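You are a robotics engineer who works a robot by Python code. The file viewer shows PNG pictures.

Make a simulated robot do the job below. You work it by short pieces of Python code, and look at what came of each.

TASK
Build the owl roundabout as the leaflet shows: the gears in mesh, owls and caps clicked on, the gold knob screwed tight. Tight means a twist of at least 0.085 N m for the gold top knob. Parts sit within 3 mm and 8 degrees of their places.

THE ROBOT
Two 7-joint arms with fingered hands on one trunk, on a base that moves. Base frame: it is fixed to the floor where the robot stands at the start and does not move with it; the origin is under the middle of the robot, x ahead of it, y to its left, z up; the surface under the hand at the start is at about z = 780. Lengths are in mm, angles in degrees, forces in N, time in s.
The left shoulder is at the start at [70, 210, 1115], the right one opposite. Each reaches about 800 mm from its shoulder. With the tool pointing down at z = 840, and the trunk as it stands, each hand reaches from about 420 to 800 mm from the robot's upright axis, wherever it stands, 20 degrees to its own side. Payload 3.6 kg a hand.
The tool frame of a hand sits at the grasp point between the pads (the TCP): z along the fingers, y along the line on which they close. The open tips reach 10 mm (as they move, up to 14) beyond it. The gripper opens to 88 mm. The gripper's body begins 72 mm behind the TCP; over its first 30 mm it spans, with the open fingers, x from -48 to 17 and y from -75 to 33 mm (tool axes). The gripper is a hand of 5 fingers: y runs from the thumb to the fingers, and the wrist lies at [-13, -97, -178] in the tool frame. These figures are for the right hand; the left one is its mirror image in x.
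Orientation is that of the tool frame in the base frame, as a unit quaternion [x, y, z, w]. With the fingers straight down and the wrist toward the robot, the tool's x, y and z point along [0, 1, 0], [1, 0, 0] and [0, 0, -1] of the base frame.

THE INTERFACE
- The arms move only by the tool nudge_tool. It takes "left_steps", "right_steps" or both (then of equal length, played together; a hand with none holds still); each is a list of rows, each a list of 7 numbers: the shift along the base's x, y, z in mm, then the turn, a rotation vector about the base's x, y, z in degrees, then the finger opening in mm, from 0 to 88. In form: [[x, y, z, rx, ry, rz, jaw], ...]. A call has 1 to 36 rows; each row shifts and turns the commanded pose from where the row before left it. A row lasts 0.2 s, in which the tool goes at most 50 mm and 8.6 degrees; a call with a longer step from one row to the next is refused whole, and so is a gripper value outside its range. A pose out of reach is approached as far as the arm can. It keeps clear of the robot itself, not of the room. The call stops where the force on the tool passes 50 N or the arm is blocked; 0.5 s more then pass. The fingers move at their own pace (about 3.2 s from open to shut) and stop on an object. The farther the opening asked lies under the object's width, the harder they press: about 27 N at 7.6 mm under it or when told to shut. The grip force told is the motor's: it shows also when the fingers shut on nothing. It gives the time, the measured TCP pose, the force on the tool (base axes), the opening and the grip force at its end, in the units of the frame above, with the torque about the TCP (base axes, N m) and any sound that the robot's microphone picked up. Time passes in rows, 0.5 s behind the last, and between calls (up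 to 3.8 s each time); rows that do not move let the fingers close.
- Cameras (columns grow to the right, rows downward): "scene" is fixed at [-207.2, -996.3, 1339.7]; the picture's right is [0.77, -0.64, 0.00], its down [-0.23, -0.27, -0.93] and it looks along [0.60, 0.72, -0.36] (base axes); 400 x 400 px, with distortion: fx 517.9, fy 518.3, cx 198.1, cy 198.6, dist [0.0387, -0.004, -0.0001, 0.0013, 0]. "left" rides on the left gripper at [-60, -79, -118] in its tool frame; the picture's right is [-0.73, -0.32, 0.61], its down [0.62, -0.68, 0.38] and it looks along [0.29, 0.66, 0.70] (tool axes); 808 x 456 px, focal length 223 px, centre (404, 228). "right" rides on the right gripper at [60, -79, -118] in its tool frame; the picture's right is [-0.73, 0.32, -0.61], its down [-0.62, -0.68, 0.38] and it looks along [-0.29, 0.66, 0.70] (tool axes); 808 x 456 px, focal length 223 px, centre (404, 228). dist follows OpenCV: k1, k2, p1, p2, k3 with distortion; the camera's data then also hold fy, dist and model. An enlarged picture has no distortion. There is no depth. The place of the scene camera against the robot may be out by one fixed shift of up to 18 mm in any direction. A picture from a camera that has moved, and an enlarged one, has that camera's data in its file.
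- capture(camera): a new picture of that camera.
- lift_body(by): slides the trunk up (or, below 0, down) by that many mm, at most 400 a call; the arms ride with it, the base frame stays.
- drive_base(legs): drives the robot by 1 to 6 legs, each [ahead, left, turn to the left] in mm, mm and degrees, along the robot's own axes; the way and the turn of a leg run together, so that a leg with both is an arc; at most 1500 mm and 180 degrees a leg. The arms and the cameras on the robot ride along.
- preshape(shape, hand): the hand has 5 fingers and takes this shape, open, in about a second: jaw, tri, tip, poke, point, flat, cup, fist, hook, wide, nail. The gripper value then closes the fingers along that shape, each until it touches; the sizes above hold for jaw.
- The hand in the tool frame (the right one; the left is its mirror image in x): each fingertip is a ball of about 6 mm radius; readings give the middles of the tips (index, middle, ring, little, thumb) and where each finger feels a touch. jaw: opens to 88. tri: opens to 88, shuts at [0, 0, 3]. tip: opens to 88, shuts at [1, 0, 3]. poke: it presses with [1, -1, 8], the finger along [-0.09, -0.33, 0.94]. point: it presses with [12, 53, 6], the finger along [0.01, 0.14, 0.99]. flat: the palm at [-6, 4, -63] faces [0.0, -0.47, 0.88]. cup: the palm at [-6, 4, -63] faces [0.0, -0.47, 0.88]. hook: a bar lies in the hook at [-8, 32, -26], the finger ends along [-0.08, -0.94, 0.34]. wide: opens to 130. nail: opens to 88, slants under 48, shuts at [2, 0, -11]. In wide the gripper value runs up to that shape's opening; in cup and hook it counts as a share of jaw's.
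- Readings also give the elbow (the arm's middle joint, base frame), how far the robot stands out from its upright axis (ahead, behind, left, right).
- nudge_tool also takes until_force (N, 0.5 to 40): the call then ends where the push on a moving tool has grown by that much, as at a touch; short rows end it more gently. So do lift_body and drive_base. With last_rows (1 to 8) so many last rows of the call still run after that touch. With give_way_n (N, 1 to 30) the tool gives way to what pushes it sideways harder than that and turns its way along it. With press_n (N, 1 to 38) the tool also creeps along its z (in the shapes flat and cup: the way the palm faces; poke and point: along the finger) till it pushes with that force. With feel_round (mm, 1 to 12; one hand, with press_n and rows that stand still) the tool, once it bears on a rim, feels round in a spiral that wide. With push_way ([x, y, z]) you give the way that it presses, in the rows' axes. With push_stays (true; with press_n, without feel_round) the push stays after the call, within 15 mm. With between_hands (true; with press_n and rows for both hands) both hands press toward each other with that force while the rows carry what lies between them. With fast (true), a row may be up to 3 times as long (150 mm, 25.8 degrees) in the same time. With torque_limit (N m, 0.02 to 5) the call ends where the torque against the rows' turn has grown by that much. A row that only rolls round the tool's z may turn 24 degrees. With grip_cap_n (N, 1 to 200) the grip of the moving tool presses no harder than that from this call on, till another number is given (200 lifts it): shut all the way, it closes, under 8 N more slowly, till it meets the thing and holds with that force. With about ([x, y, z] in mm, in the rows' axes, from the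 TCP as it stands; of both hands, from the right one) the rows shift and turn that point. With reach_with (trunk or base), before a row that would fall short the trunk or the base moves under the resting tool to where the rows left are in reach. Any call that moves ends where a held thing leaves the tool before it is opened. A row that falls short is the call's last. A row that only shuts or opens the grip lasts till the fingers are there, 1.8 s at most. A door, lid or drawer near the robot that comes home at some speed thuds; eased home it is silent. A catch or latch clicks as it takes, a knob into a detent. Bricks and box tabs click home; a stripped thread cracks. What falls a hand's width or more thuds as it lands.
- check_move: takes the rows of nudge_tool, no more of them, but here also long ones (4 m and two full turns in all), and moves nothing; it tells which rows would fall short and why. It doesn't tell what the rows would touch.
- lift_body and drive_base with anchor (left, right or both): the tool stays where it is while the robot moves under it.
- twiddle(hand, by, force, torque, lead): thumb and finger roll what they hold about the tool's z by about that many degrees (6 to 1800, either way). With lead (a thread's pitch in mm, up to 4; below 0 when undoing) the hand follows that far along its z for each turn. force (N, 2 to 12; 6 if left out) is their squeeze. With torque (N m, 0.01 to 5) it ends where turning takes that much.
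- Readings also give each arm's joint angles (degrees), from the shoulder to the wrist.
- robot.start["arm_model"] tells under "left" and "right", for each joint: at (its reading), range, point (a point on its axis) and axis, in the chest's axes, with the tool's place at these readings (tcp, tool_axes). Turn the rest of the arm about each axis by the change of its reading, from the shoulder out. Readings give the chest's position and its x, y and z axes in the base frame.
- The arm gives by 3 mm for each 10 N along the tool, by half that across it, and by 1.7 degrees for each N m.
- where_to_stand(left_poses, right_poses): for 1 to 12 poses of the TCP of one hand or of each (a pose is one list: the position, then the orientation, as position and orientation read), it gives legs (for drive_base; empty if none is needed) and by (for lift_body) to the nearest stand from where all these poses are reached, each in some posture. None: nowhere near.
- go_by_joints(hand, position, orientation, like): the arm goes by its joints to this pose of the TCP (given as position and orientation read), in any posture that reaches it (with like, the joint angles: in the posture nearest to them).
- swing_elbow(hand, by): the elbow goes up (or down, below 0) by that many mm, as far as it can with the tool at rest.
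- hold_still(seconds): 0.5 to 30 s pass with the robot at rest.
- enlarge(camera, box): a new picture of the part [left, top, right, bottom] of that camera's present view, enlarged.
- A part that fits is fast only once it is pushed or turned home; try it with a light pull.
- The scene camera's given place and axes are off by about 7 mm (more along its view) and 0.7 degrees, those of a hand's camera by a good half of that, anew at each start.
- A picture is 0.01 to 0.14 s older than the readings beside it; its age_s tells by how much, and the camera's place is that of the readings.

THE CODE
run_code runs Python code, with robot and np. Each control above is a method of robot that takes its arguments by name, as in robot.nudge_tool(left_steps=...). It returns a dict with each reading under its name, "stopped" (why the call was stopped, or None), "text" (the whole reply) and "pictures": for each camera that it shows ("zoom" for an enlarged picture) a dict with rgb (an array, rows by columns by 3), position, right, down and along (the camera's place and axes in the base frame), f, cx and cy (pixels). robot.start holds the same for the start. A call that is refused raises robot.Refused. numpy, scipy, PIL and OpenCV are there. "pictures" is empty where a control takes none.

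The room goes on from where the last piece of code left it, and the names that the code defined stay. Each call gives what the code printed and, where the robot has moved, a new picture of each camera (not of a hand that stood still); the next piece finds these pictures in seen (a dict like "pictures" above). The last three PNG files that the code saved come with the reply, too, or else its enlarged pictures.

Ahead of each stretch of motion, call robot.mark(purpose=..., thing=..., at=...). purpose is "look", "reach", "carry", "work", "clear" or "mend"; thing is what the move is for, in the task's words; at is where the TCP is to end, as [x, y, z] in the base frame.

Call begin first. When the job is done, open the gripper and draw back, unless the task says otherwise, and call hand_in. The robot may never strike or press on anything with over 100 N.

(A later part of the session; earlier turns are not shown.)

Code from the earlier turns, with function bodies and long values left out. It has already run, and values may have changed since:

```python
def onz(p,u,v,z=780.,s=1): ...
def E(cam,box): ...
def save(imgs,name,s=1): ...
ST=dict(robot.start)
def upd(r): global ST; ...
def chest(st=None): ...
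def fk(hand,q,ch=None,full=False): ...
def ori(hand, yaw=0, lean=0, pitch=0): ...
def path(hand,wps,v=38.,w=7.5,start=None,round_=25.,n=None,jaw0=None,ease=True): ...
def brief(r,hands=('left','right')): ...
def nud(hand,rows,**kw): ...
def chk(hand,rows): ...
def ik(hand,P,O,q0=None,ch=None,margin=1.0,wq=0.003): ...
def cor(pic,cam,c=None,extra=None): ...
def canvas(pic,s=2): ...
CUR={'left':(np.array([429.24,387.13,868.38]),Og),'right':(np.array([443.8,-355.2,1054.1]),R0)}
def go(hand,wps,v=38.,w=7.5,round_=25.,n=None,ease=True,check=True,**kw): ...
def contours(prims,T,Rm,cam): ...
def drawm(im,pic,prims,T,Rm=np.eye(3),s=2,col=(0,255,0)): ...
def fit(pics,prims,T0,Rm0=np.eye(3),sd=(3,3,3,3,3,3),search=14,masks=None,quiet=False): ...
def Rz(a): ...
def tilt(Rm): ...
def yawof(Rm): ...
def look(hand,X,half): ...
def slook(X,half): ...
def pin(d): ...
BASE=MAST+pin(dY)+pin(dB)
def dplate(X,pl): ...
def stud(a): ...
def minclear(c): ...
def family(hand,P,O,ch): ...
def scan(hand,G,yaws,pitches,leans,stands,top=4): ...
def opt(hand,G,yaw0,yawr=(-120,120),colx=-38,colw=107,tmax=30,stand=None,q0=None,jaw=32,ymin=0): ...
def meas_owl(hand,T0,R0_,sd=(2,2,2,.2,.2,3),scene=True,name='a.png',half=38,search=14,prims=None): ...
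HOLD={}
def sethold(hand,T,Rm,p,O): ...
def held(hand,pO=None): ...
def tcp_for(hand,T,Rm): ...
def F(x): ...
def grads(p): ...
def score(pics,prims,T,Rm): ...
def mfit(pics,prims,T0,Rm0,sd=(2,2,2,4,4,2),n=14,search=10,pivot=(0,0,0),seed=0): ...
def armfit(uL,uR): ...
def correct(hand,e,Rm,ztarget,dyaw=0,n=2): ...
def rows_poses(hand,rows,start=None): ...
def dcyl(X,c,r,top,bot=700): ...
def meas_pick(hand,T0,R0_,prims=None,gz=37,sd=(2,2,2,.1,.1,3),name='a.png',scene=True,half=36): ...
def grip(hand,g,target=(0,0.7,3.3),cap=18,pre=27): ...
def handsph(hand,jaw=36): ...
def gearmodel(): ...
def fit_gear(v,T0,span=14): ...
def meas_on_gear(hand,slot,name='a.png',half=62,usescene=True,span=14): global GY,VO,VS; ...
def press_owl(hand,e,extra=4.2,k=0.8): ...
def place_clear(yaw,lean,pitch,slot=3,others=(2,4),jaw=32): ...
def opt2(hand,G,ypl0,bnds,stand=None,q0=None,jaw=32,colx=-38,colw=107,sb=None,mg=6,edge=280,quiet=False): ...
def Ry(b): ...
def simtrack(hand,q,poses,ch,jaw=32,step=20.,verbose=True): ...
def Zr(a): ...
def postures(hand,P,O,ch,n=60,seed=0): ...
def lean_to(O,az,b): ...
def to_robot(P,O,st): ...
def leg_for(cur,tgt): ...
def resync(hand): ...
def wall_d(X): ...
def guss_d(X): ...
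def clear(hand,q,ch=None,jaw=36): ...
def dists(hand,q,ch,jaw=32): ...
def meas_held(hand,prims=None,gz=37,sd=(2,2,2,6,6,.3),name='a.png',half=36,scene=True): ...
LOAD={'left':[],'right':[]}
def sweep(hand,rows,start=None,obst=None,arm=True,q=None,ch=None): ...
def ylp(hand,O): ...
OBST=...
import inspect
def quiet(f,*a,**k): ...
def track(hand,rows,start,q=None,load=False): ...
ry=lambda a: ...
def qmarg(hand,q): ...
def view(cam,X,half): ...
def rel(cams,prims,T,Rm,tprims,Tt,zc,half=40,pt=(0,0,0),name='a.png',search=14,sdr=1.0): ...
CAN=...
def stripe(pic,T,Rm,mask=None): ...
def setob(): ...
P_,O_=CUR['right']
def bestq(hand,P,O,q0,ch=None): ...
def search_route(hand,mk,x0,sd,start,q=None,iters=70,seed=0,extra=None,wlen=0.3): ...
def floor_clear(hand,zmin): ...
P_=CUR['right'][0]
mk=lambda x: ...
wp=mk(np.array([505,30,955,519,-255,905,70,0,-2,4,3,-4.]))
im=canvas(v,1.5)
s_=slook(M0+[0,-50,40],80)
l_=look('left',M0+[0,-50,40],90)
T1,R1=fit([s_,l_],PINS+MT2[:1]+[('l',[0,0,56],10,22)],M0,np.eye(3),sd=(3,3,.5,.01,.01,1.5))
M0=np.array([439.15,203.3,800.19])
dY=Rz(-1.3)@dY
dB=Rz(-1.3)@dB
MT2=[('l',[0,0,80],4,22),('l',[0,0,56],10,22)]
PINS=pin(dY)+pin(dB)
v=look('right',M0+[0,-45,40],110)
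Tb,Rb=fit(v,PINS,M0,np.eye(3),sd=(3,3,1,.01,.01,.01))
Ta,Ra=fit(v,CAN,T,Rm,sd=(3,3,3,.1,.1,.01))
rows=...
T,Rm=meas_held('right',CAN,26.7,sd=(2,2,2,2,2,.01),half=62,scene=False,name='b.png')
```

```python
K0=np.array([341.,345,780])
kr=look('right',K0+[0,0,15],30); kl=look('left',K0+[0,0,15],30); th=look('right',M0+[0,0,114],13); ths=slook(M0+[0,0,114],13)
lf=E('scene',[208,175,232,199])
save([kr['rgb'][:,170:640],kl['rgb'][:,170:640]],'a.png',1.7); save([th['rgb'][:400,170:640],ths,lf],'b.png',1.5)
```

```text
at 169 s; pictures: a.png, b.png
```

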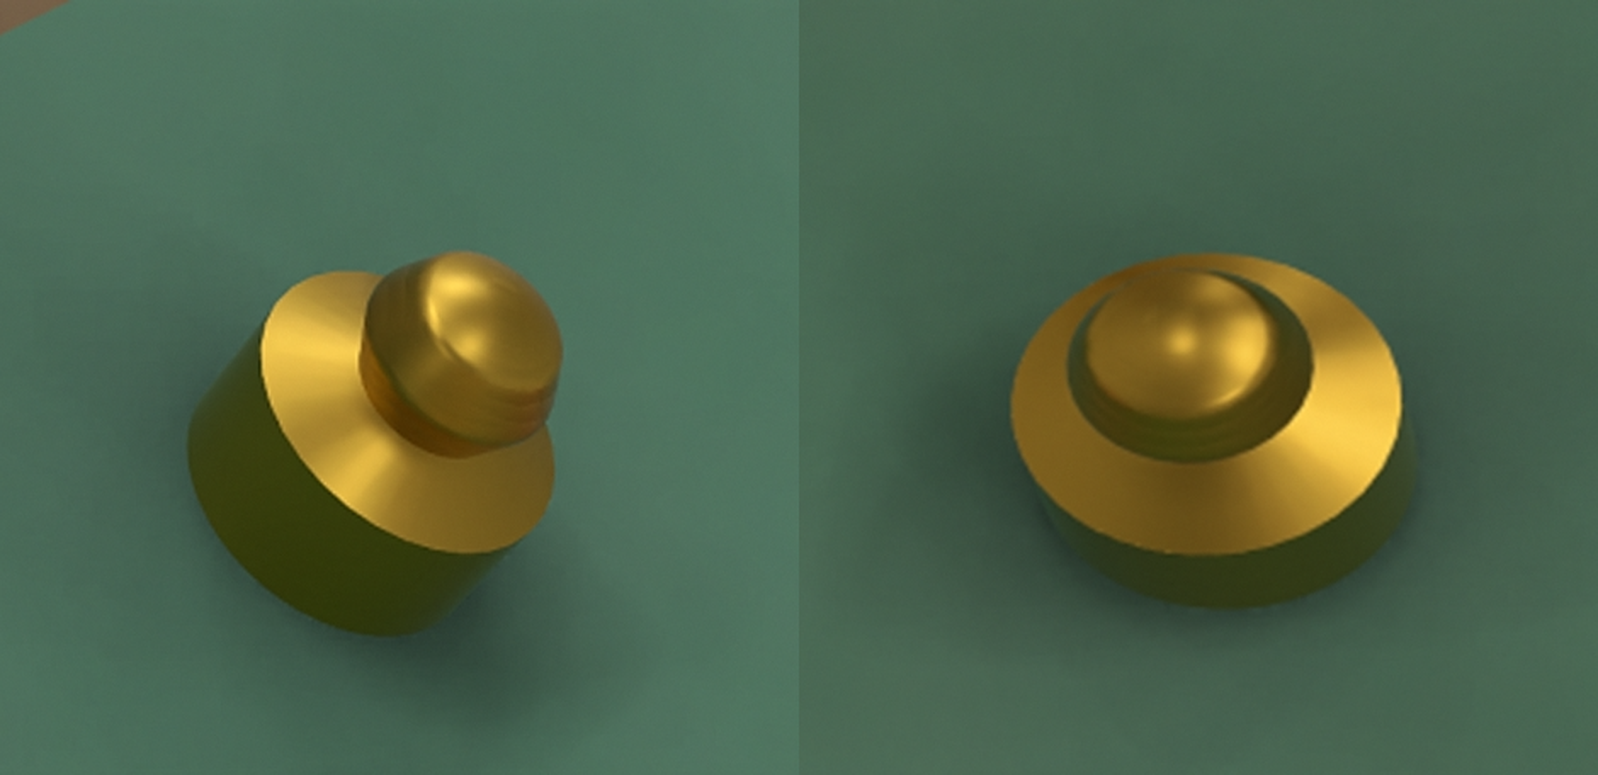

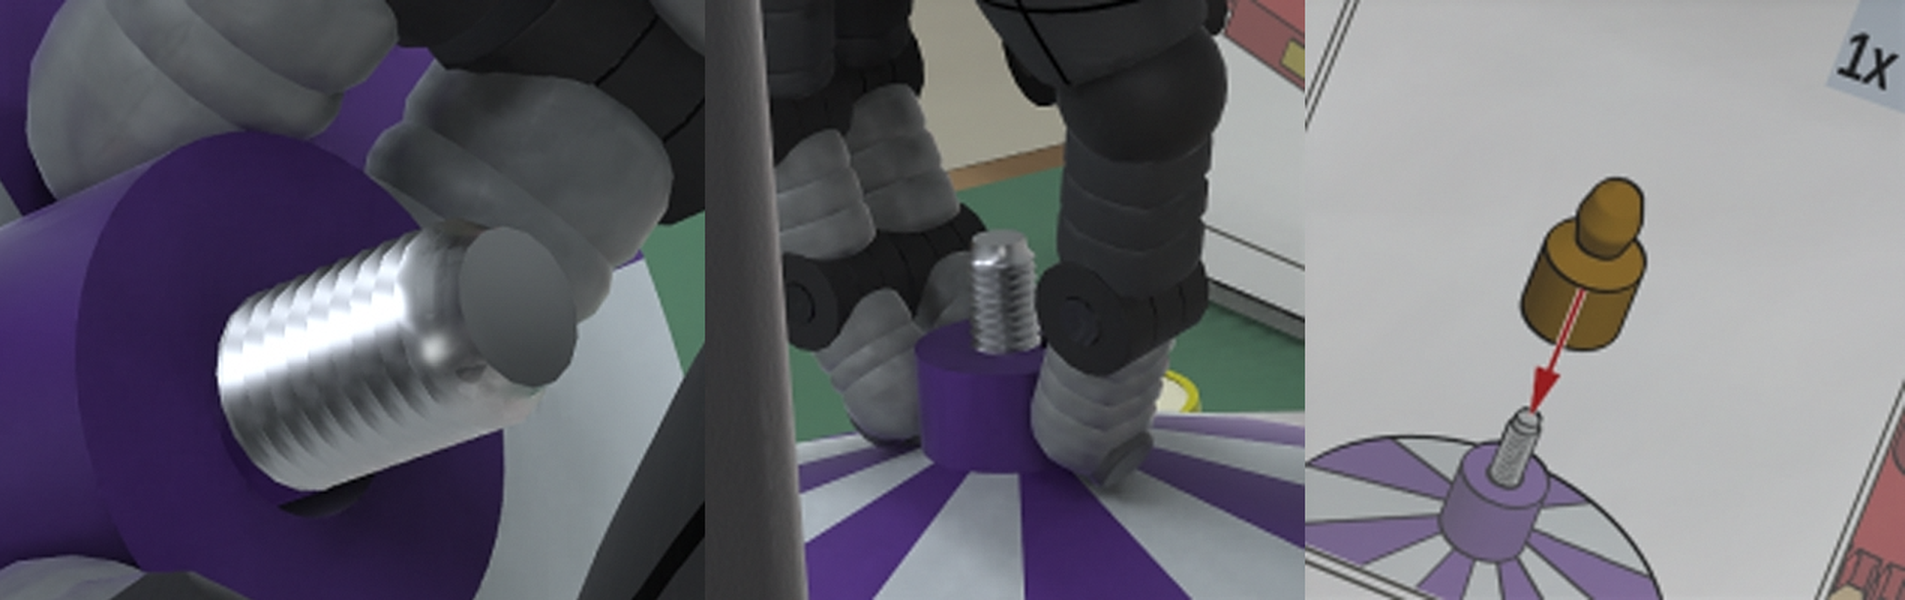

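```python
def knob(r,h): return [('c',[0,0,h],r,'near'),('c',[0,0,0],r,'near'),('l',[0,0,0],r,h)]
out=[]
for r_ in (12,12.5,13,13.5):
    for h_ in (14,16,18,20):
        Tk=[];s_=0
        for p in (kr,kl):
            T_,R_=fit(p,knob(r_,h_),K0,np.eye(3),sd=(5,5,.2,.01,.01,.01),search=30,quiet=True); s_+=score([p],knob(r_,h_),T_,R_)/sum(len(x) for x in contours(knob(r_,h_),T_,R_,p['position'])); Tk.append(T_.round(1))
        out.append((round(s_,2),r_,h_,Tk))
out.sort(key=lambda x:-x[0]); print(*out[:4],sep='\n')
_,r_,h_,Tk=out[0]; ims=[]
for p,T_ in zip((kr,kl),Tk):
    im=canvas(p,1.7); drawm(im,p,knob(r_,h_)+[('c',[0,0,h_+10],7.5),('c',[0,0,h_+20],.3)],T_,s=1.7); ims.append(im[:,300:1080])
save(ims,'a.png')
for nm,P in (('pick',np.array([341,345,792.])),('mast',np.array([M0[0],M0[1],935.]))):
    q=np.array(ST['left_joint angles'])
    for yaw in range(-150,61,20):
        q1,e=ik('left',P,ori('left',yaw,0,0),q0=q,ch=chest()); q1,m,e=bestq('left',P,ori('left',yaw,0,0),q1); print(nm,yaw,q1.round(),round(m),round(e,1),fk('left',q1,chest(),True)[2][3].round(),minclear(clear('left',q1)))
```

```text
(np.float64(5.37), 12.5, 14, [array([342.8, 345.6, 779.9]), array([340.6, 345.8, 780. ])])
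(np.float64(4.68), 12, 14, [array([342.7, 345. , 780. ]), array([340.2, 346.2, 780. ])])
(np.float64(4.63), 12, 18, [array([343.7, 341. , 780.1]), array([339.6, 347.5, 780. ])])
(np.float64(4.58), 12.5, 16, [array([342.6, 346.8, 779.9]), array([340.3, 346.5, 779.9])])
pick -150 [  53.   34. -124.   78.   96.  -58. -139.] 23 0.0 [ 296.  467. 1215.] (242, 'leftleaf:j6')
pick -130 [  50.   39. -119.   78.  104.  -53. -133.] 28 0.0 [ 268.  476. 1216.] (260, 'leftleaf:j6')
pick -110 [  46.   45. -113.   79.  110.  -47. -126.] 34 0.0 [ 235.  482. 1215.] (275, 'leftleaf:l6')
pick -90 [  39.   50. -105.   81.  113.  -39. -119.] 42 0.0 [ 198.  483. 1215.] (279, 'leftleaf:hand')
pick -70 [  28.   55.  -92.   84.  113.  -30. -108.] 51 0.0 [ 158.  476. 1211.] (276, 'leftleaf:hand')
pick -50 [ 15.  57. -78.  88. 108. -20. -94.] 56 0.0 [ 119.  461. 1206.] (278, 'leftleaf:hand')
pick -30 [ 22.  59. -95.  92.  99.   2. -64.] 52 0.0 [ 127.  474. 1219.] (273, 'leftleaf:hand')
pick -10 [  29.   58. -109.   95.  126.   23.  -72.] 38 0.0 [ 141.  479. 1221.] (271, 'leftleaf:hand')
pick 10 [  33.   54. -119.   98.  137.   42.  -62.] 27 0.0 [ 161.  479. 1214.] (273, 'leftleaf:hand')
pick 30 [ -0.  53. -75. 100. 145.  46. -77.] 19 0.0 [  87.  424. 1182.] (278, 'leftleaf:hand')
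pick 50 [-28.  33. -33. 101. 146.  46. -95.] 18 0.0 [  35.  303. 1143.] (283, 'leftleaf:hand')
mast -150 [  74.   17. -126.  101.  106.  -60. -109.] 21 0.0 [ 407.  439. 1290.] (200, 'owlleaf:l6')
mast -130 [  70.   26. -121.  104.  102.  -55.  -96.] 26 0.0 [ 366.  466. 1275.] (202, 'owlleaf:hand')
mast -110 [  64.   34. -114.  108.   95.  -48.  -79.] 33 0.0 [ 320.  484. 1259.] (198, 'owlleaf:hand')
mast -90 [  63.   40. -116.  113.   84.  -36.  -58.] 31 0.0 [ 295.  496. 1264.] (198, 'owlleaf:hand')
mast -70 [  54.   46. -109.  119.   61.  -33.  -28.] 25 0.0 [ 249.  498. 1245.] (190, 'owlleaf:hand')
mast -50 [  43.   50. -101.  123.   34.  -35.    4.] 21 0.0 [ 209.  490. 1225.] (185, 'owlleaf:hand')
mast -30 [ 21.  51. -82. 127.  14. -45.  22.] 17 0.0 [ 155.  456. 1187.] (185, 'owlleaf:hand')
mast -10 [  72.   27. -145.  129.  168.   64.  -74.] -4 0.0 [ 356.  474. 1278.] (190, 'owlleaf:hand')
mast 10 [  -6.   38.  -62.  129.  163.   67. -129.] 1 0.0 [ 100.  364. 1133.] (192, 'owlleaf:hand')
mast 30 [ -34.   11.  -35.  127.  147.   62. -144.] 17 0.0 [  57.  179. 1124.] (198, 'owlleaf:hand')
mast 50 [ -40.   -5.  -32.  124.  131.   63. -133.] 18 0.0 [  78.   99. 1140.] (205, 'owlleaf:hand')
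at 169 s; pictures: a.png
```

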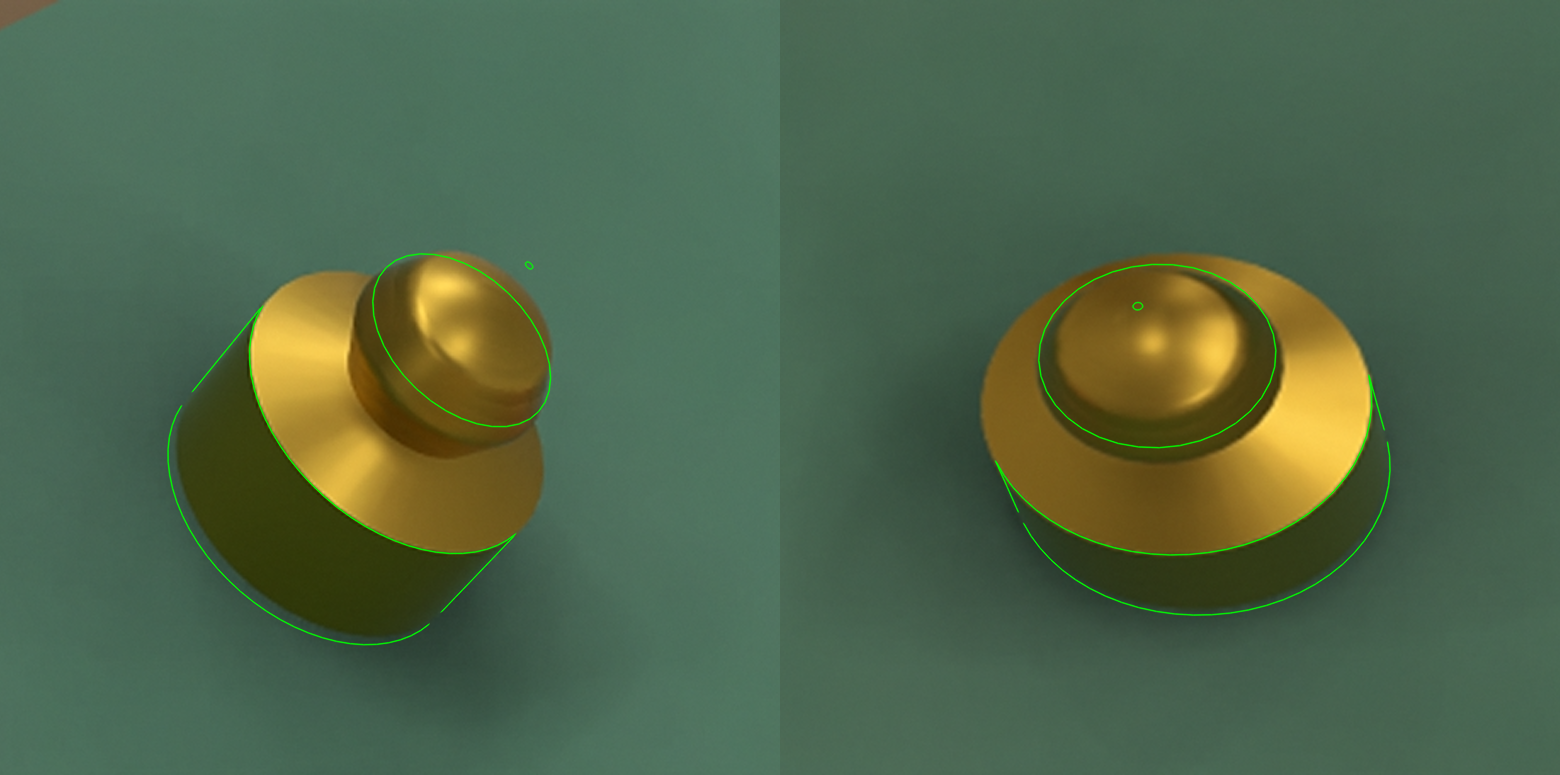

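```python
KN=knob(12.5,13); K0=np.array([341.,345.8,780])
setob(); OBST['canopy']=(M0[:2],52,884,878); OBST['canopy2']=(M0[:2],30,891,878); OBST['chub']=(M0[:2],11,908.3,878); OBST['red']=(M0[:2],51,808.5)
v=cor(robot.capture(camera='right')['pictures']['right'],'right')
for uv in [(101,430),(112,455),(120,390),(250,455),(300,420),(200,320)]: print(uv,onz(v,uv,799))
LOAD['right']=[]
OH=ori('right',95,0,6); PH=np.array([466,90,799+9.5])
P_,O_=CUR['right']
wp=[(P_+[0,0,38],O_,32),((462,100,935),OH,20),(PH+[0,0,70],OH,14),(PH+[0,0,8],OH,14)]
rows=path('right',wp,start=CUR['right'],round_=14,jaw0=32); sweep('right',rows); chk('right',rows)
```

```text
Traceback (most recent call last):
  File "code123", line 4, in <module>
    for uv in [(101,430),(112,455),(120,390),(250,455),(300,420),(200,320)]: print(uv,onz(v,uv,799))
                                                                                      ~~~^^^^^^^^^^
  File "code5", line 14, in onz
    o,d=ray(p,u/s,v/s); return o+d*(z-o[2])/d[2]
              ~^~
TypeError: unsupported operand type(s) for /: 'tuple' and 'int'
at 169 s; pictures: none, as the robot has not moved
```

```python
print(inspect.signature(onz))
for uv in [(101,430),(112,455),(120,390),(250,455),(300,420),(200,320)]: print(uv,onz(v,*uv,799))
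s_=slook(M0+[0,-80,0],90); im=canvas(s_,2)
LOAD['right']=[]
OH=ori('right',95,0,6); PH=np.array([466,90,799+9.5])
drawm(im,s_,[('c',[0,0,0],14)],[466,90,799],s=2); save(im,'a.png')
P_,O_=CUR['right']
wp=[(P_+[0,0,38],O_,32),((462,100,935),OH,20),(PH+[0,0,70],OH,14),(PH+[0,0,8],OH,14)]
rows=path('right',wp,start=CUR['right'],round_=14,jaw0=32); sweep('right',rows); chk('right',rows)
```

```text
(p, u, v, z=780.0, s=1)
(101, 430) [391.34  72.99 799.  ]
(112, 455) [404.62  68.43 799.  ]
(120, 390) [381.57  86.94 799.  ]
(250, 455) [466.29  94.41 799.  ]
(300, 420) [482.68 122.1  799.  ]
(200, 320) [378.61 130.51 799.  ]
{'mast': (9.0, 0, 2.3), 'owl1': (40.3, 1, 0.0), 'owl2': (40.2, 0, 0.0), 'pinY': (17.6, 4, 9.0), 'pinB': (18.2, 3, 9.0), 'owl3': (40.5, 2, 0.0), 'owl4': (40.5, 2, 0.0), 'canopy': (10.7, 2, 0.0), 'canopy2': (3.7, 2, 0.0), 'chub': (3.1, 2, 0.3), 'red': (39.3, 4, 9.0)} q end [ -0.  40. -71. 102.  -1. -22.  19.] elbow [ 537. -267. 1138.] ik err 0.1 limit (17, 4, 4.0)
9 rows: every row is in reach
at 169 s; pictures: scene, a.png
```

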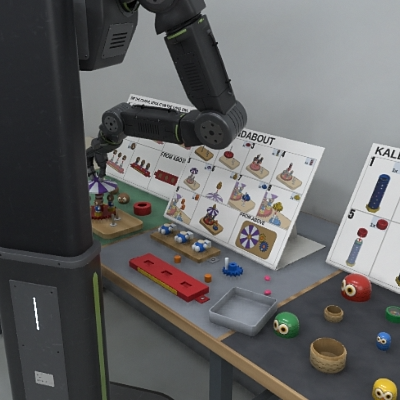

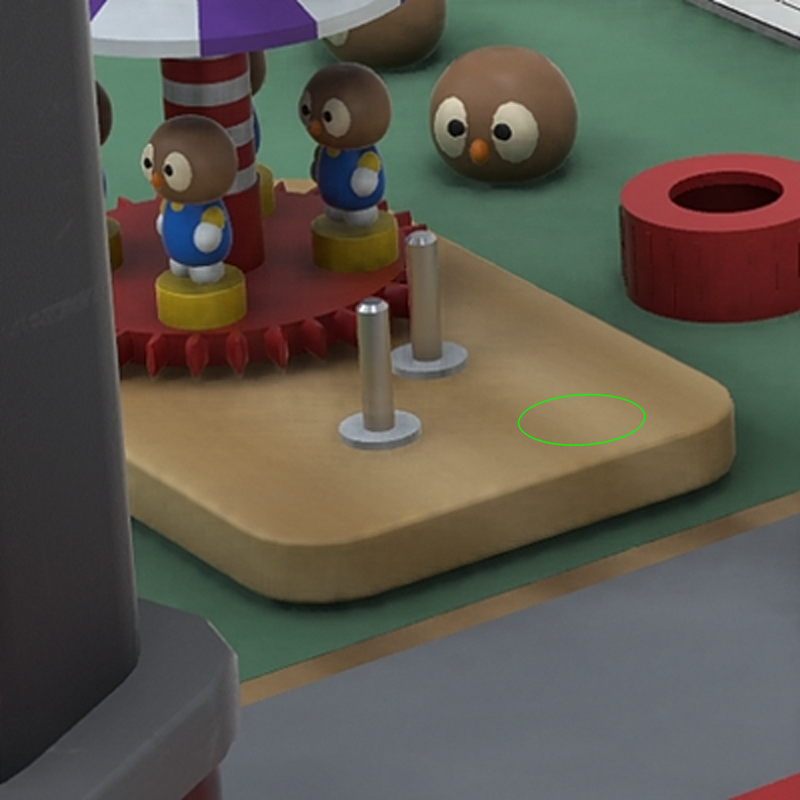

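```python
OH=ori('right',95,0,2); PH=np.array([466,91,798.2+9.5])
robot.mark(purpose="clear",thing="canopy",at=[float(x) for x in P_+[0,0,38]])
r=nud('right',[[0,0,0,0,0,0,32]])
wp=[(P_+[0,0,38],O_,32),((462,100,935),OH,20),(PH+[0,0,70],OH,14),(PH+[0,0,3],OH,14)]
robot.mark(purpose="reach",thing="base plate of the roundabout",at=[float(x) for x in PH])
r=go('right',wp,round_=14,v=30)
robot.mark(purpose="work",thing="base plate of the roundabout (hold it down)",at=[float(x) for x in PH])
r=nud('right',[[0,0,0,0,0,0,14]]*5,press_n=8,push_stays=True,push_way=[0,0,-1]); resync('right'); print(r['text'][:300])
```

```text
stopped: None | t 170.7
  right [441.1, 203.4, 904.6] [-0.085, 0.996, 0.012, 0.025] F [-0.7, -0.4, -0.1] T [0.04, 0.01, 0.02] gap 32.3 grip 0.1
    tips [[6.8, 22.1, 3.2], [-7.7, 21.2, 3.3], [-21.2, -7.3, -48.2], [-31.3, -7.5, -51.5], [0.2, -22.4, 1.9]] q [12.2, 24.8, -75.9, 111.8, 7.2, -53.4, 12.4] elbow [548.9, -176.5, 1108.4]
   * left_mean force : [-0.08, -0.19, 0.06]
   * right_mean force : [-0.44, 0.12, -0.13]
   * right joints allow a turn about the tool's z of : [80.0, -170.0]
stopped: None | t 173.4
  right [465.5, 90.3, 810.4] [-0.047, 0.999, 0.02, 0.001] F [0.6, -0.6, 0.3] T [0.0, 0.01, 0.0] gap 13.0 grip 0.1
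    tips [[6.9, 12.5, 2.8], [-6.2, 13.2, 3.1], [-19.8, -6.0, -47.7], [-31.3, -7.5, -51.5], [0.4, -14.2, 3.0]] q [0.3, 38.5, -71.8, 101.8, 1.2, -26.7, 16.3] elbow [539.7, -260.8, 1132.3]
   * right joints allow a turn about the tool's z of : [70.0, -50.0]
    CUR [466.   91.  810.7] cam-derived [465.72  91.12 810.39] rot err [0.32 0.05 0.11]
stopped: None | t 174.6
  right [466.7, 90.7, 807.9] [-0.046, 0.999, 0.018, 0.002] F [0.3, -0.9, 8.0] T [-0.16, -0.01, 0.02] gap 14.4 grip 0.0
    tips [[6.9, 12.5, 2.8], [-6.2, 13.2, 3.1], [-19.8, -6.0, -47.7], [-31.3, -7.5, -51.5], [-0.3, -14.7, 2.0]] q [0.5, 38.3, -71.9, 101.3, 1.4, -26.7, 16.2] elbow [540.8, -261.1, 1130.8]
   * left_mean force : [0.06, 0.08, 0.33]
   * right_mean force : [0.36, -0.98, 6.79]
   * right_still pressing with : 8
   * right_touch : [None, None, None, None, [2.8, -15.8, 10.1]]
   * right joints allow a turn about the tool's z of : [60.0, -50.0]
clock: 174.6
left_position: [372.0, 490.6, 1087.7]
left_orientation: [0.914, 0.405, 0.0, -0.001]
left_force: [-0.2, 0.1, -0.1]
left_mean force: [0.06, 0.08, 0.33]
left_wrist_torque: [-0.03, -0.01, 0.02]
left_finger_gap: 32.4
left_grip_force: 0.0
left_shape: tri
left_fingertips: [[-8.7, 23.1, 3.5], [
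at 175 s; pictures: scene, right
```

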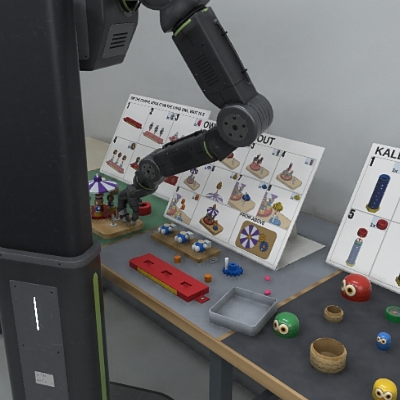

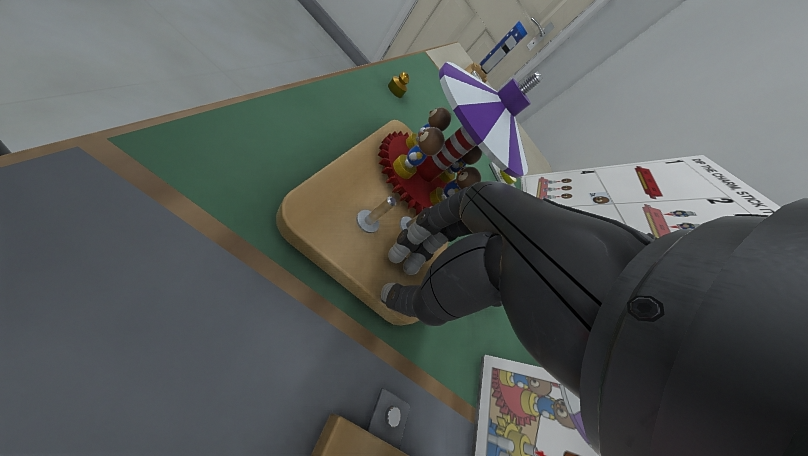

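```python
OK_=ori('left',-45,0,0); PK=K0+[0,0,8.2]-OK_.apply([-1,0,3])
robot.mark(purpose="reach",thing="gold knob",at=[float(x) for x in PK])
wp=[(PK+[0,0,110],OK_,38),(PK+[0,0,35],OK_,38)]
rows=path('left',wp,start=CUR['left']); sweep('left',rows)
if chk('left',rows+[[0,0,-35,0,0,0,38]]):
    r=upd(robot.preshape(shape='tip',hand='left')); brief(r,('left',))
    r=go('left',wp)
    g,Rm=meas_pick('left',K0,np.eye(3),KN,8.2,sd=(2,2,1,.1,.1,.01),half=30,scene=False)
```

```text
{} q end [  33.   63. -102.   98.  113.   -8.  -86.] elbow [ 135.  494. 1247.] ik err 0.2 limit (5, 3, 8.0)
12 rows: every row is in reach
stopped: None | t 175.5
  left [372.0, 490.6, 1087.9] [0.914, 0.405, 0.0, -0.001] F [0.0, 0.6, -1.0] T [-0.01, -0.01, 0.02] gap 81.5 grip 0.0
    tips [[-1.0, 48.2, 1.8], [7.4, -2.8, -37.4], [20.9, -6.7, -46.9], [30.9, -6.7, -52.0], [0.8, -49.2, 1.4]] q [96.2, 93.6, -119.5, 115.0, 116.7, -50.6, -71.2] elbow [47.5, 491.6, 1374.9]
   * right_still pressing with : 8
   * right_touch : [None, None, None, None, [3.1, -16.5, 9.8]]
stopped: None | t 178.5
  left [341.0, 345.5, 826.3] [0.925, 0.381, 0.003, 0.001] F [0.2, -0.6, -0.5] T [0.03, -0.01, 0.02] gap 37.5 grip 0.1
    tips [[0.5, 24.8, 2.7], [6.4, -3.2, -39.4], [20.1, -6.5, -45.6], [30.9, -6.7, -52.0], [-0.1, -24.7, 1.9]] q [29.6, 63.6, -98.2, 97.8, 112.0, -9.1, -86.7] elbow [128.6, 486.2, 1245.6]
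   * right_still pressing with : 8
   * right_touch : [None, None, None, None, [2.8, -16.5, 10.3]]
   * left joints allow a turn about the tool's z of : [200.0, -110.0]
    CUR [341.71 346.51 826.2 ] cam-derived [340.1  346.33 825.73] rot err [ 0.22 -0.33 -0.13]
seen at [341.22 347.61 780.11] tilt [-0.34  0.09] yaw 0.0 grip point in tool [ 1.42 -0.21 37.43]
at 179 s; pictures: scene, left, a.png
```

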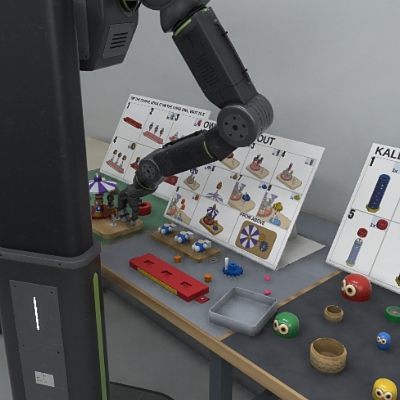

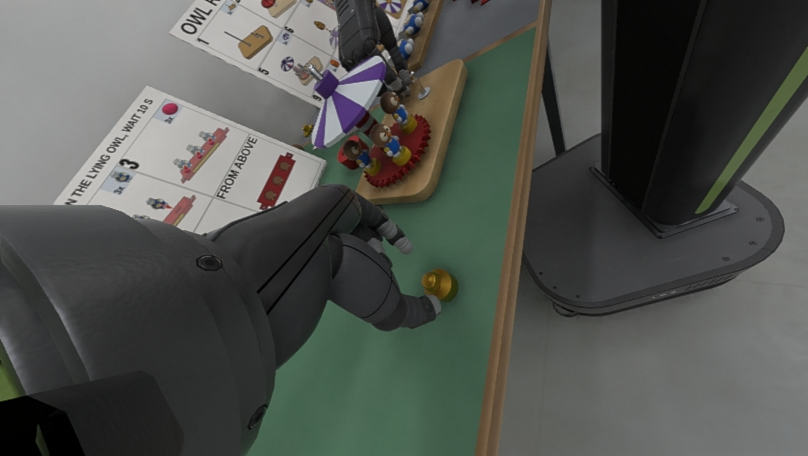

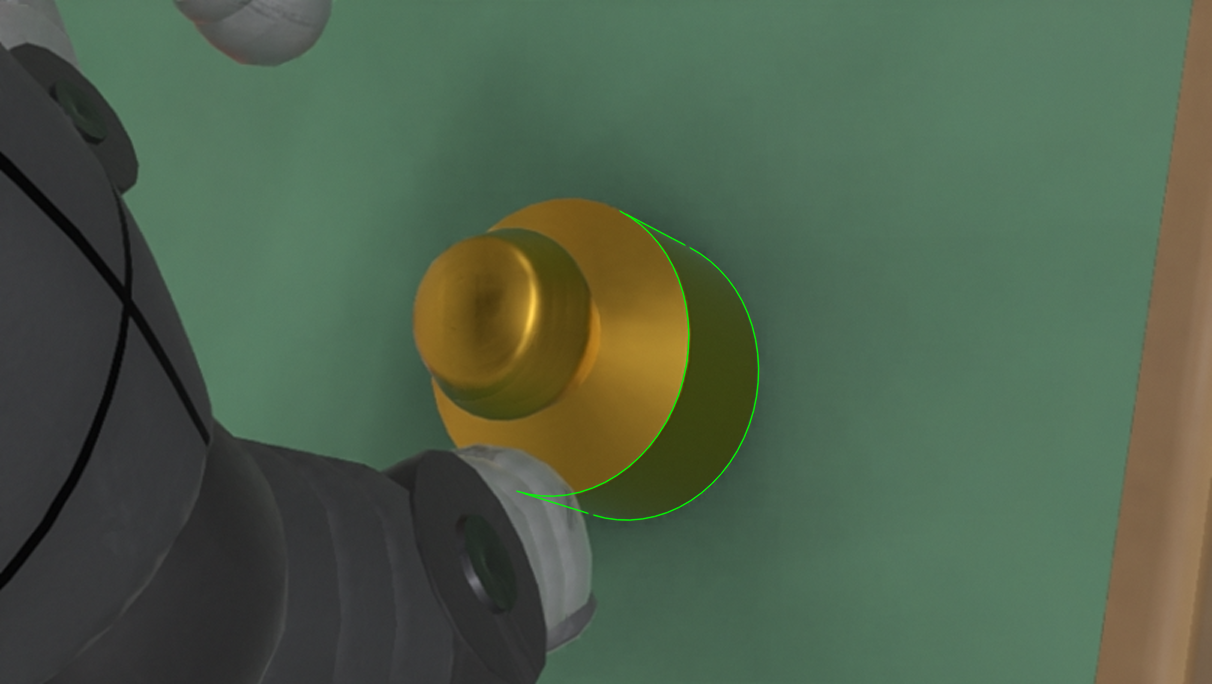

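```python
PK=K0+[0,0,8.4]-OK_.apply([-0.5,0,3])
r=go('left',[(PK,OK_,38)],v=14,until_force=3)
g,Rm=meas_pick('left',K0,np.eye(3),KN,8.0,sd=(2,2,1.5,.1,.1,.01),half=30,scene=False)
save(look('right',K0+[0,0,15],32),'b.png',1.5)
```

```text
stopped: None | t 180.6
  left [344.1, 346.9, 793.0] [0.925, 0.381, 0.003, 0.001] F [0.0, -0.1, -0.3] T [0.0, -0.02, -0.05] gap 37.5 grip 0.1
    tips [[0.5, 24.8, 2.7], [6.4, -3.2, -39.4], [20.1, -6.5, -45.6], [30.9, -6.7, -52.0], [-0.1, -24.7, 1.9]] q [20.0, 58.5, -87.2, 88.8, 118.4, -13.2, -97.5] elbow [127.6, 471.3, 1217.8]
   * right_still pressing with : 8
   * right_touch : [None, None, None, None, [2.8, -15.9, 9.9]]
   * left joints allow a turn about the tool's z of : [210.0, -170.0]
    CUR [341.35 346.15 791.4 ] cam-derived [342.05 347.99 792.43] rot err [ 0.09 -0.26 -0.12]
seen at [340.44 346.83 780.29] tilt [-0.41  0.24] yaw 0.0 grip point in tool [-2.   -0.39  4.13]
at 181 s; pictures: scene, left, a.png, b.png
```

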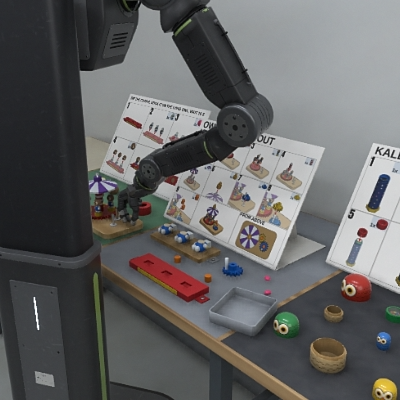

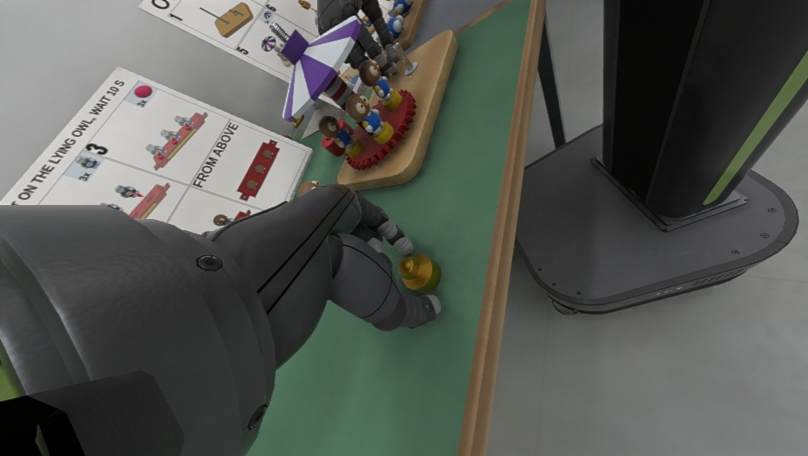

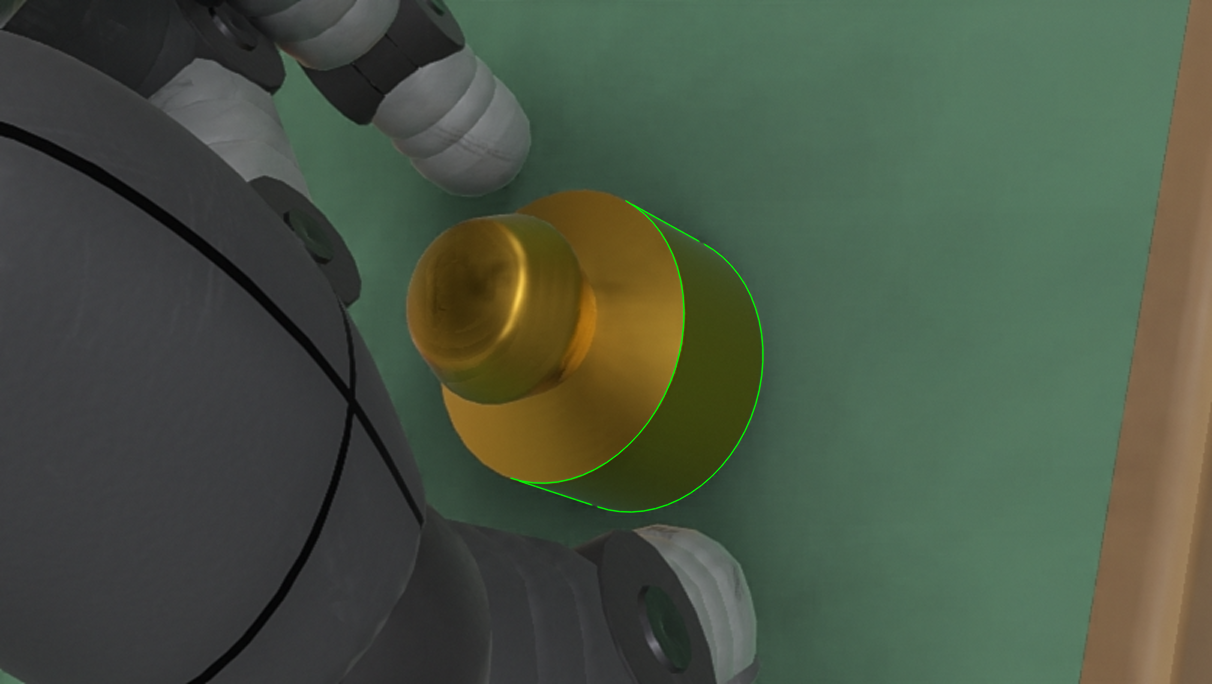

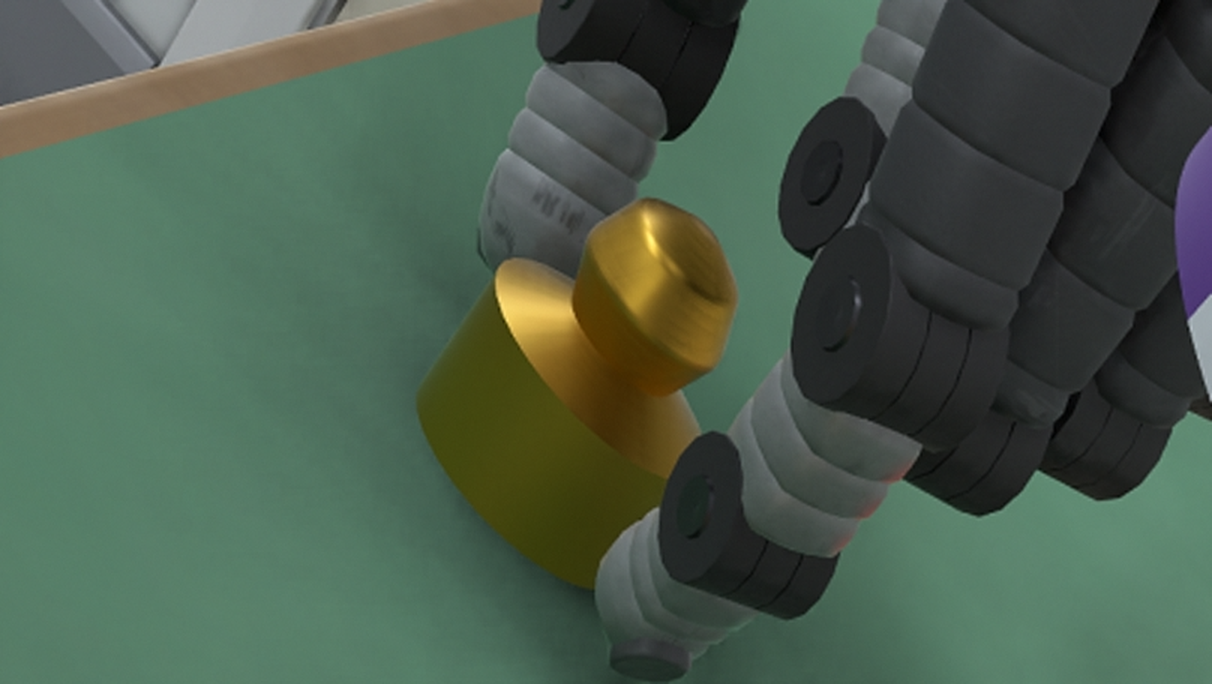

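```python
r=grip('left',g,target=(-0.6,-0.2,3.4),cap=10,pre=31)
T,Rm=meas_held('left',KN,8,sd=(2,2,2,3,3,.01),half=30,scene=False); print(T)
vr=look('right',K0+[0,0,15],32); im=canvas(vr,1.5); Tr,Rr=fit(vr,KN,T,Rm,sd=(2,2,1,2,2,.01),search=25); drawm(im,vr,KN,Tr,Rr,s=1.5); save(im,'b.png'); print(tilt(Rr))
```

```text
stopped: None | t 182.5
  left [342.6, 346.2, 792.4] [0.925, 0.381, 0.003, 0.001] F [0.1, -0.5, 0.1] T [-0.01, 0.01, 0.02] gap 19.7 grip 10.3
    tips [[0.0, 15.1, 2.3], [7.4, -3.0, -45.9], [21.0, -6.2, -51.5], [29.7, -7.5, -56.1], [0.2, -17.4, 1.9]] q [19.8, 58.5, -87.2, 88.9, 118.4, -13.0, -97.6] elbow [129.1, 470.4, 1214.6]
   * left_mean force : [0.12, -0.09, -0.31]
   * left_touch : [[-0.6, 12.2, 2.9], None, None, None, [1.2, -13.4, 2.5]]
   * right_mean force : [1.23, -0.85, 6.92]
   * right_still pressing with : 8
   * right_touch : [None, None, None, None, [2.8, -16.7, 8.7]]
   * left joints allow a turn about the tool's z of : [210.0, -170.0]
held: tilt [-0.57  0.09] change [ 0.03 -0.14 -0.01] grip point in tool [-0.01 -0.    3.14]
[341.31 346.66 781.41]
fit: shift [[4.0, 25.0]] d [ 2.88 -1.   -1.6  -0.13 -0.36 -0.  ] +- [0.22 0.91 0.44 0.43 0.21 0.01] inl 58 / 82
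[-0.93  0.22]
at 183 s; pictures: scene, left, a.png, b.png
```

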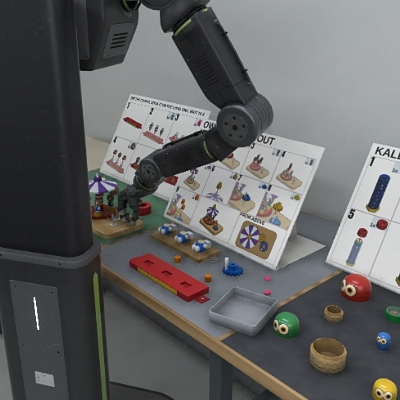

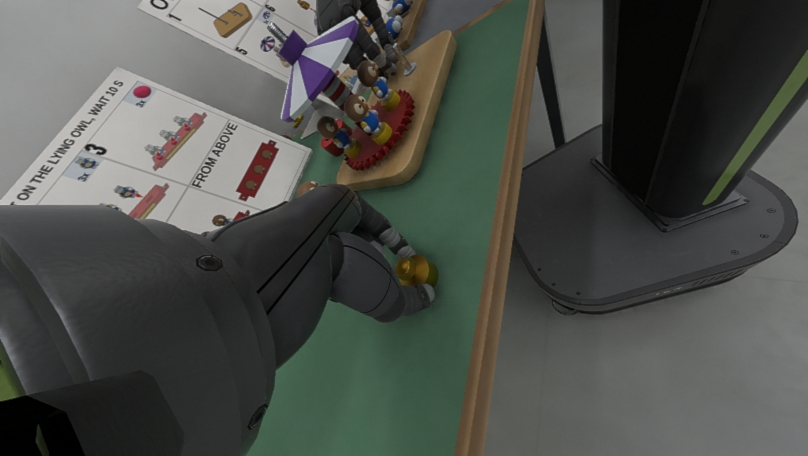

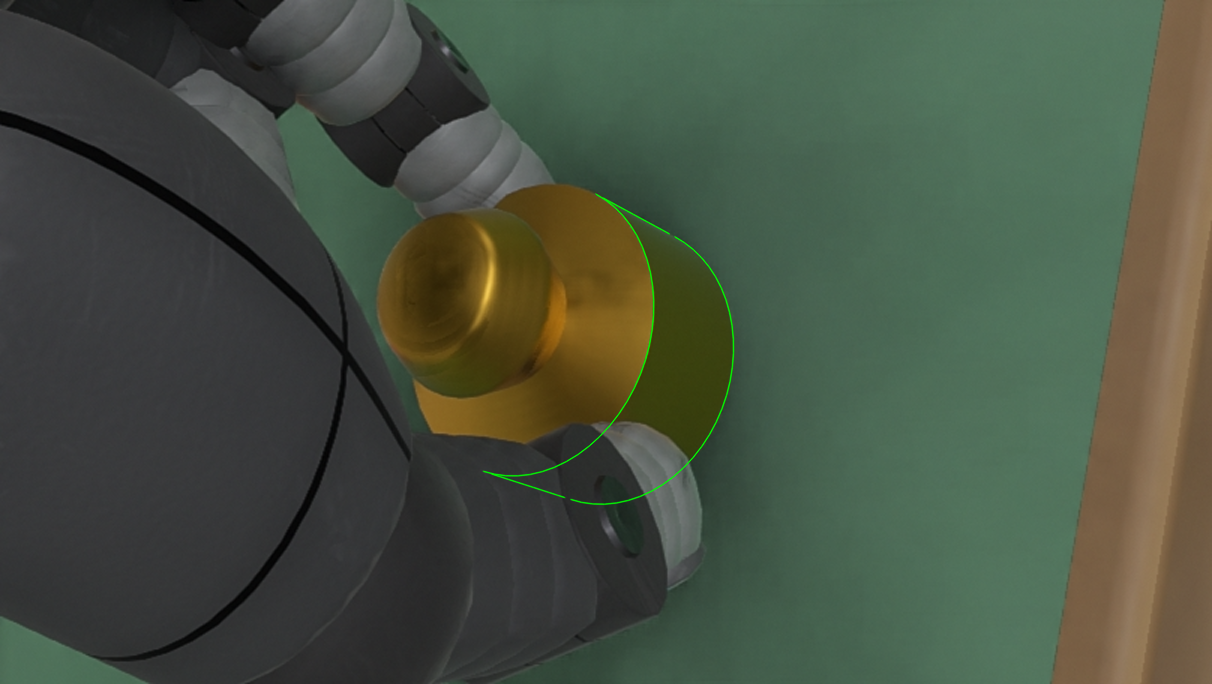

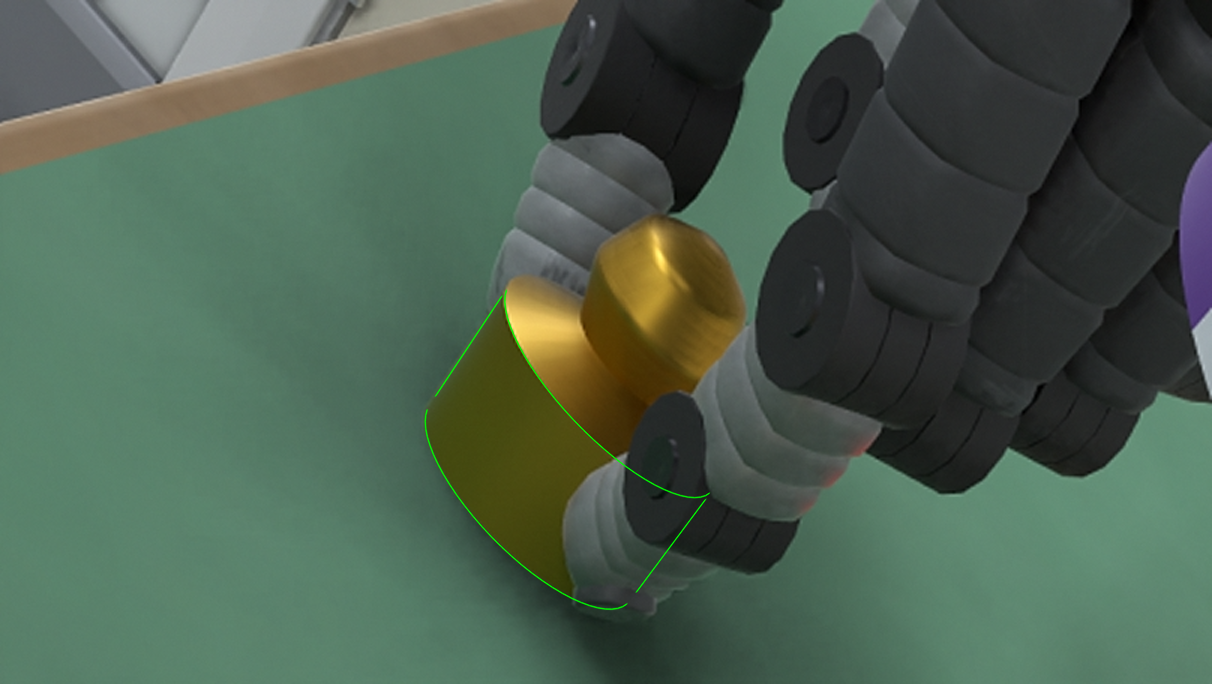

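```python
LOAD['left']=[(0,0,6,13)]
P_=CUR['left'][0]; Om=ori('left',-50,0,0); Pm=np.array([M0[0],M0[1],931])-Om.apply(HOLD['left'][0])
wp=[(P_+[0,0,45],OK_,0),(P_+[25,-40,150],OK_,0),(Pm+[-15,22,18],Om,0),(Pm,Om,0)]
rows=path('left',wp,start=CUR['left'],v=28); sweep('left',rows)
robot.mark(purpose="carry",thing="gold knob",at=[float(x) for x in Pm-[0,0,14]])
r=go('left',wp,v=28,round_=18)
T,Rm=meas_held('left',KN,8,sd=(2,2,2,3,3,.01),half=30,scene=False,name='b.png'); print(T)
KN2=KN+[('l',[0,0,21],7.9,2)]
MT3=[('l',[0,0,109],3.9,9),('l',[0,0,96],11,12),('c',[0,0,108],11)]
e,t=rel(['scene','right','left'],KN2,T,Rm,MT3,M0,925,half=36,search=30)
```

```text
{'mast': (13.1, 2, 13.0), 'canopy2': (41.1, 0, 13.0), 'chub': (23.9, 2, 13.0), 'load:mast': (3.2, '', 13.0), 'load:canopy': (40.0, '', 13.0), 'load:canopy2': (33.0, '', 13.0), 'load:chub': (15.7, '', 13.0)} q end [ 35.  51. -91. 125.  37. -39.  -3.] elbow [ 189.  481. 1213.] ik err 0.2 limit (15, 4, 9.7)
stopped: None | t 185.7
  left [440.3, 204.6, 944.5] [0.938, 0.346, -0.001, 0.001] F [0.9, -0.6, 0.8] T [-0.01, 0.01, 0.01] gap 19.8 grip 10.0
    tips [[0.0, 15.1, 2.3], [6.9, -1.6, -48.8], [21.0, -3.9, -55.6], [30.7, -5.6, -59.1], [-0.2, -16.2, 2.0]] q [34.2, 51.7, -90.0, 125.4, 37.2, -39.6, -3.0] elbow [191.4, 479.6, 1210.7]
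   * left_touch : [[-0.4, 11.5, 2.7], None, None, None, [1.5, -12.1, 1.8]]
   * right_still pressing with : 8
   * right_touch : [None, None, None, None, [3.0, -15.8, 10.4]]
   * left joints allow a turn about the tool's z of : [220.0, -120.0]
    CUR [439.12 203.35 942.14] cam-derived [438.88 204.   944.31] rot err [0.01 0.11 0.36]
held: tilt [-0.72 -0.17] change [ 0.49 -0.57  0.  ] grip point in tool [-0.2  -0.45  2.4 ]
[438.53 204.23 933.92]
scene n [-0.88  0.47] lateral 0.09 tilt 0.37 target shift -0.13 z 933.6
right n [-0.99  0.12] lateral -0.31 tilt 0.60 target shift -2.15 z 933.9
left n [0.23 0.97] lateral 0.20 tilt -0.13 target shift 0.46 z 932.3
offset [0.19 0.22] resid [-0.15  0.14  0.05] tilt [-0.53 -0.04]
at 186 s; pictures: scene, right, left, b.png, a.png
```

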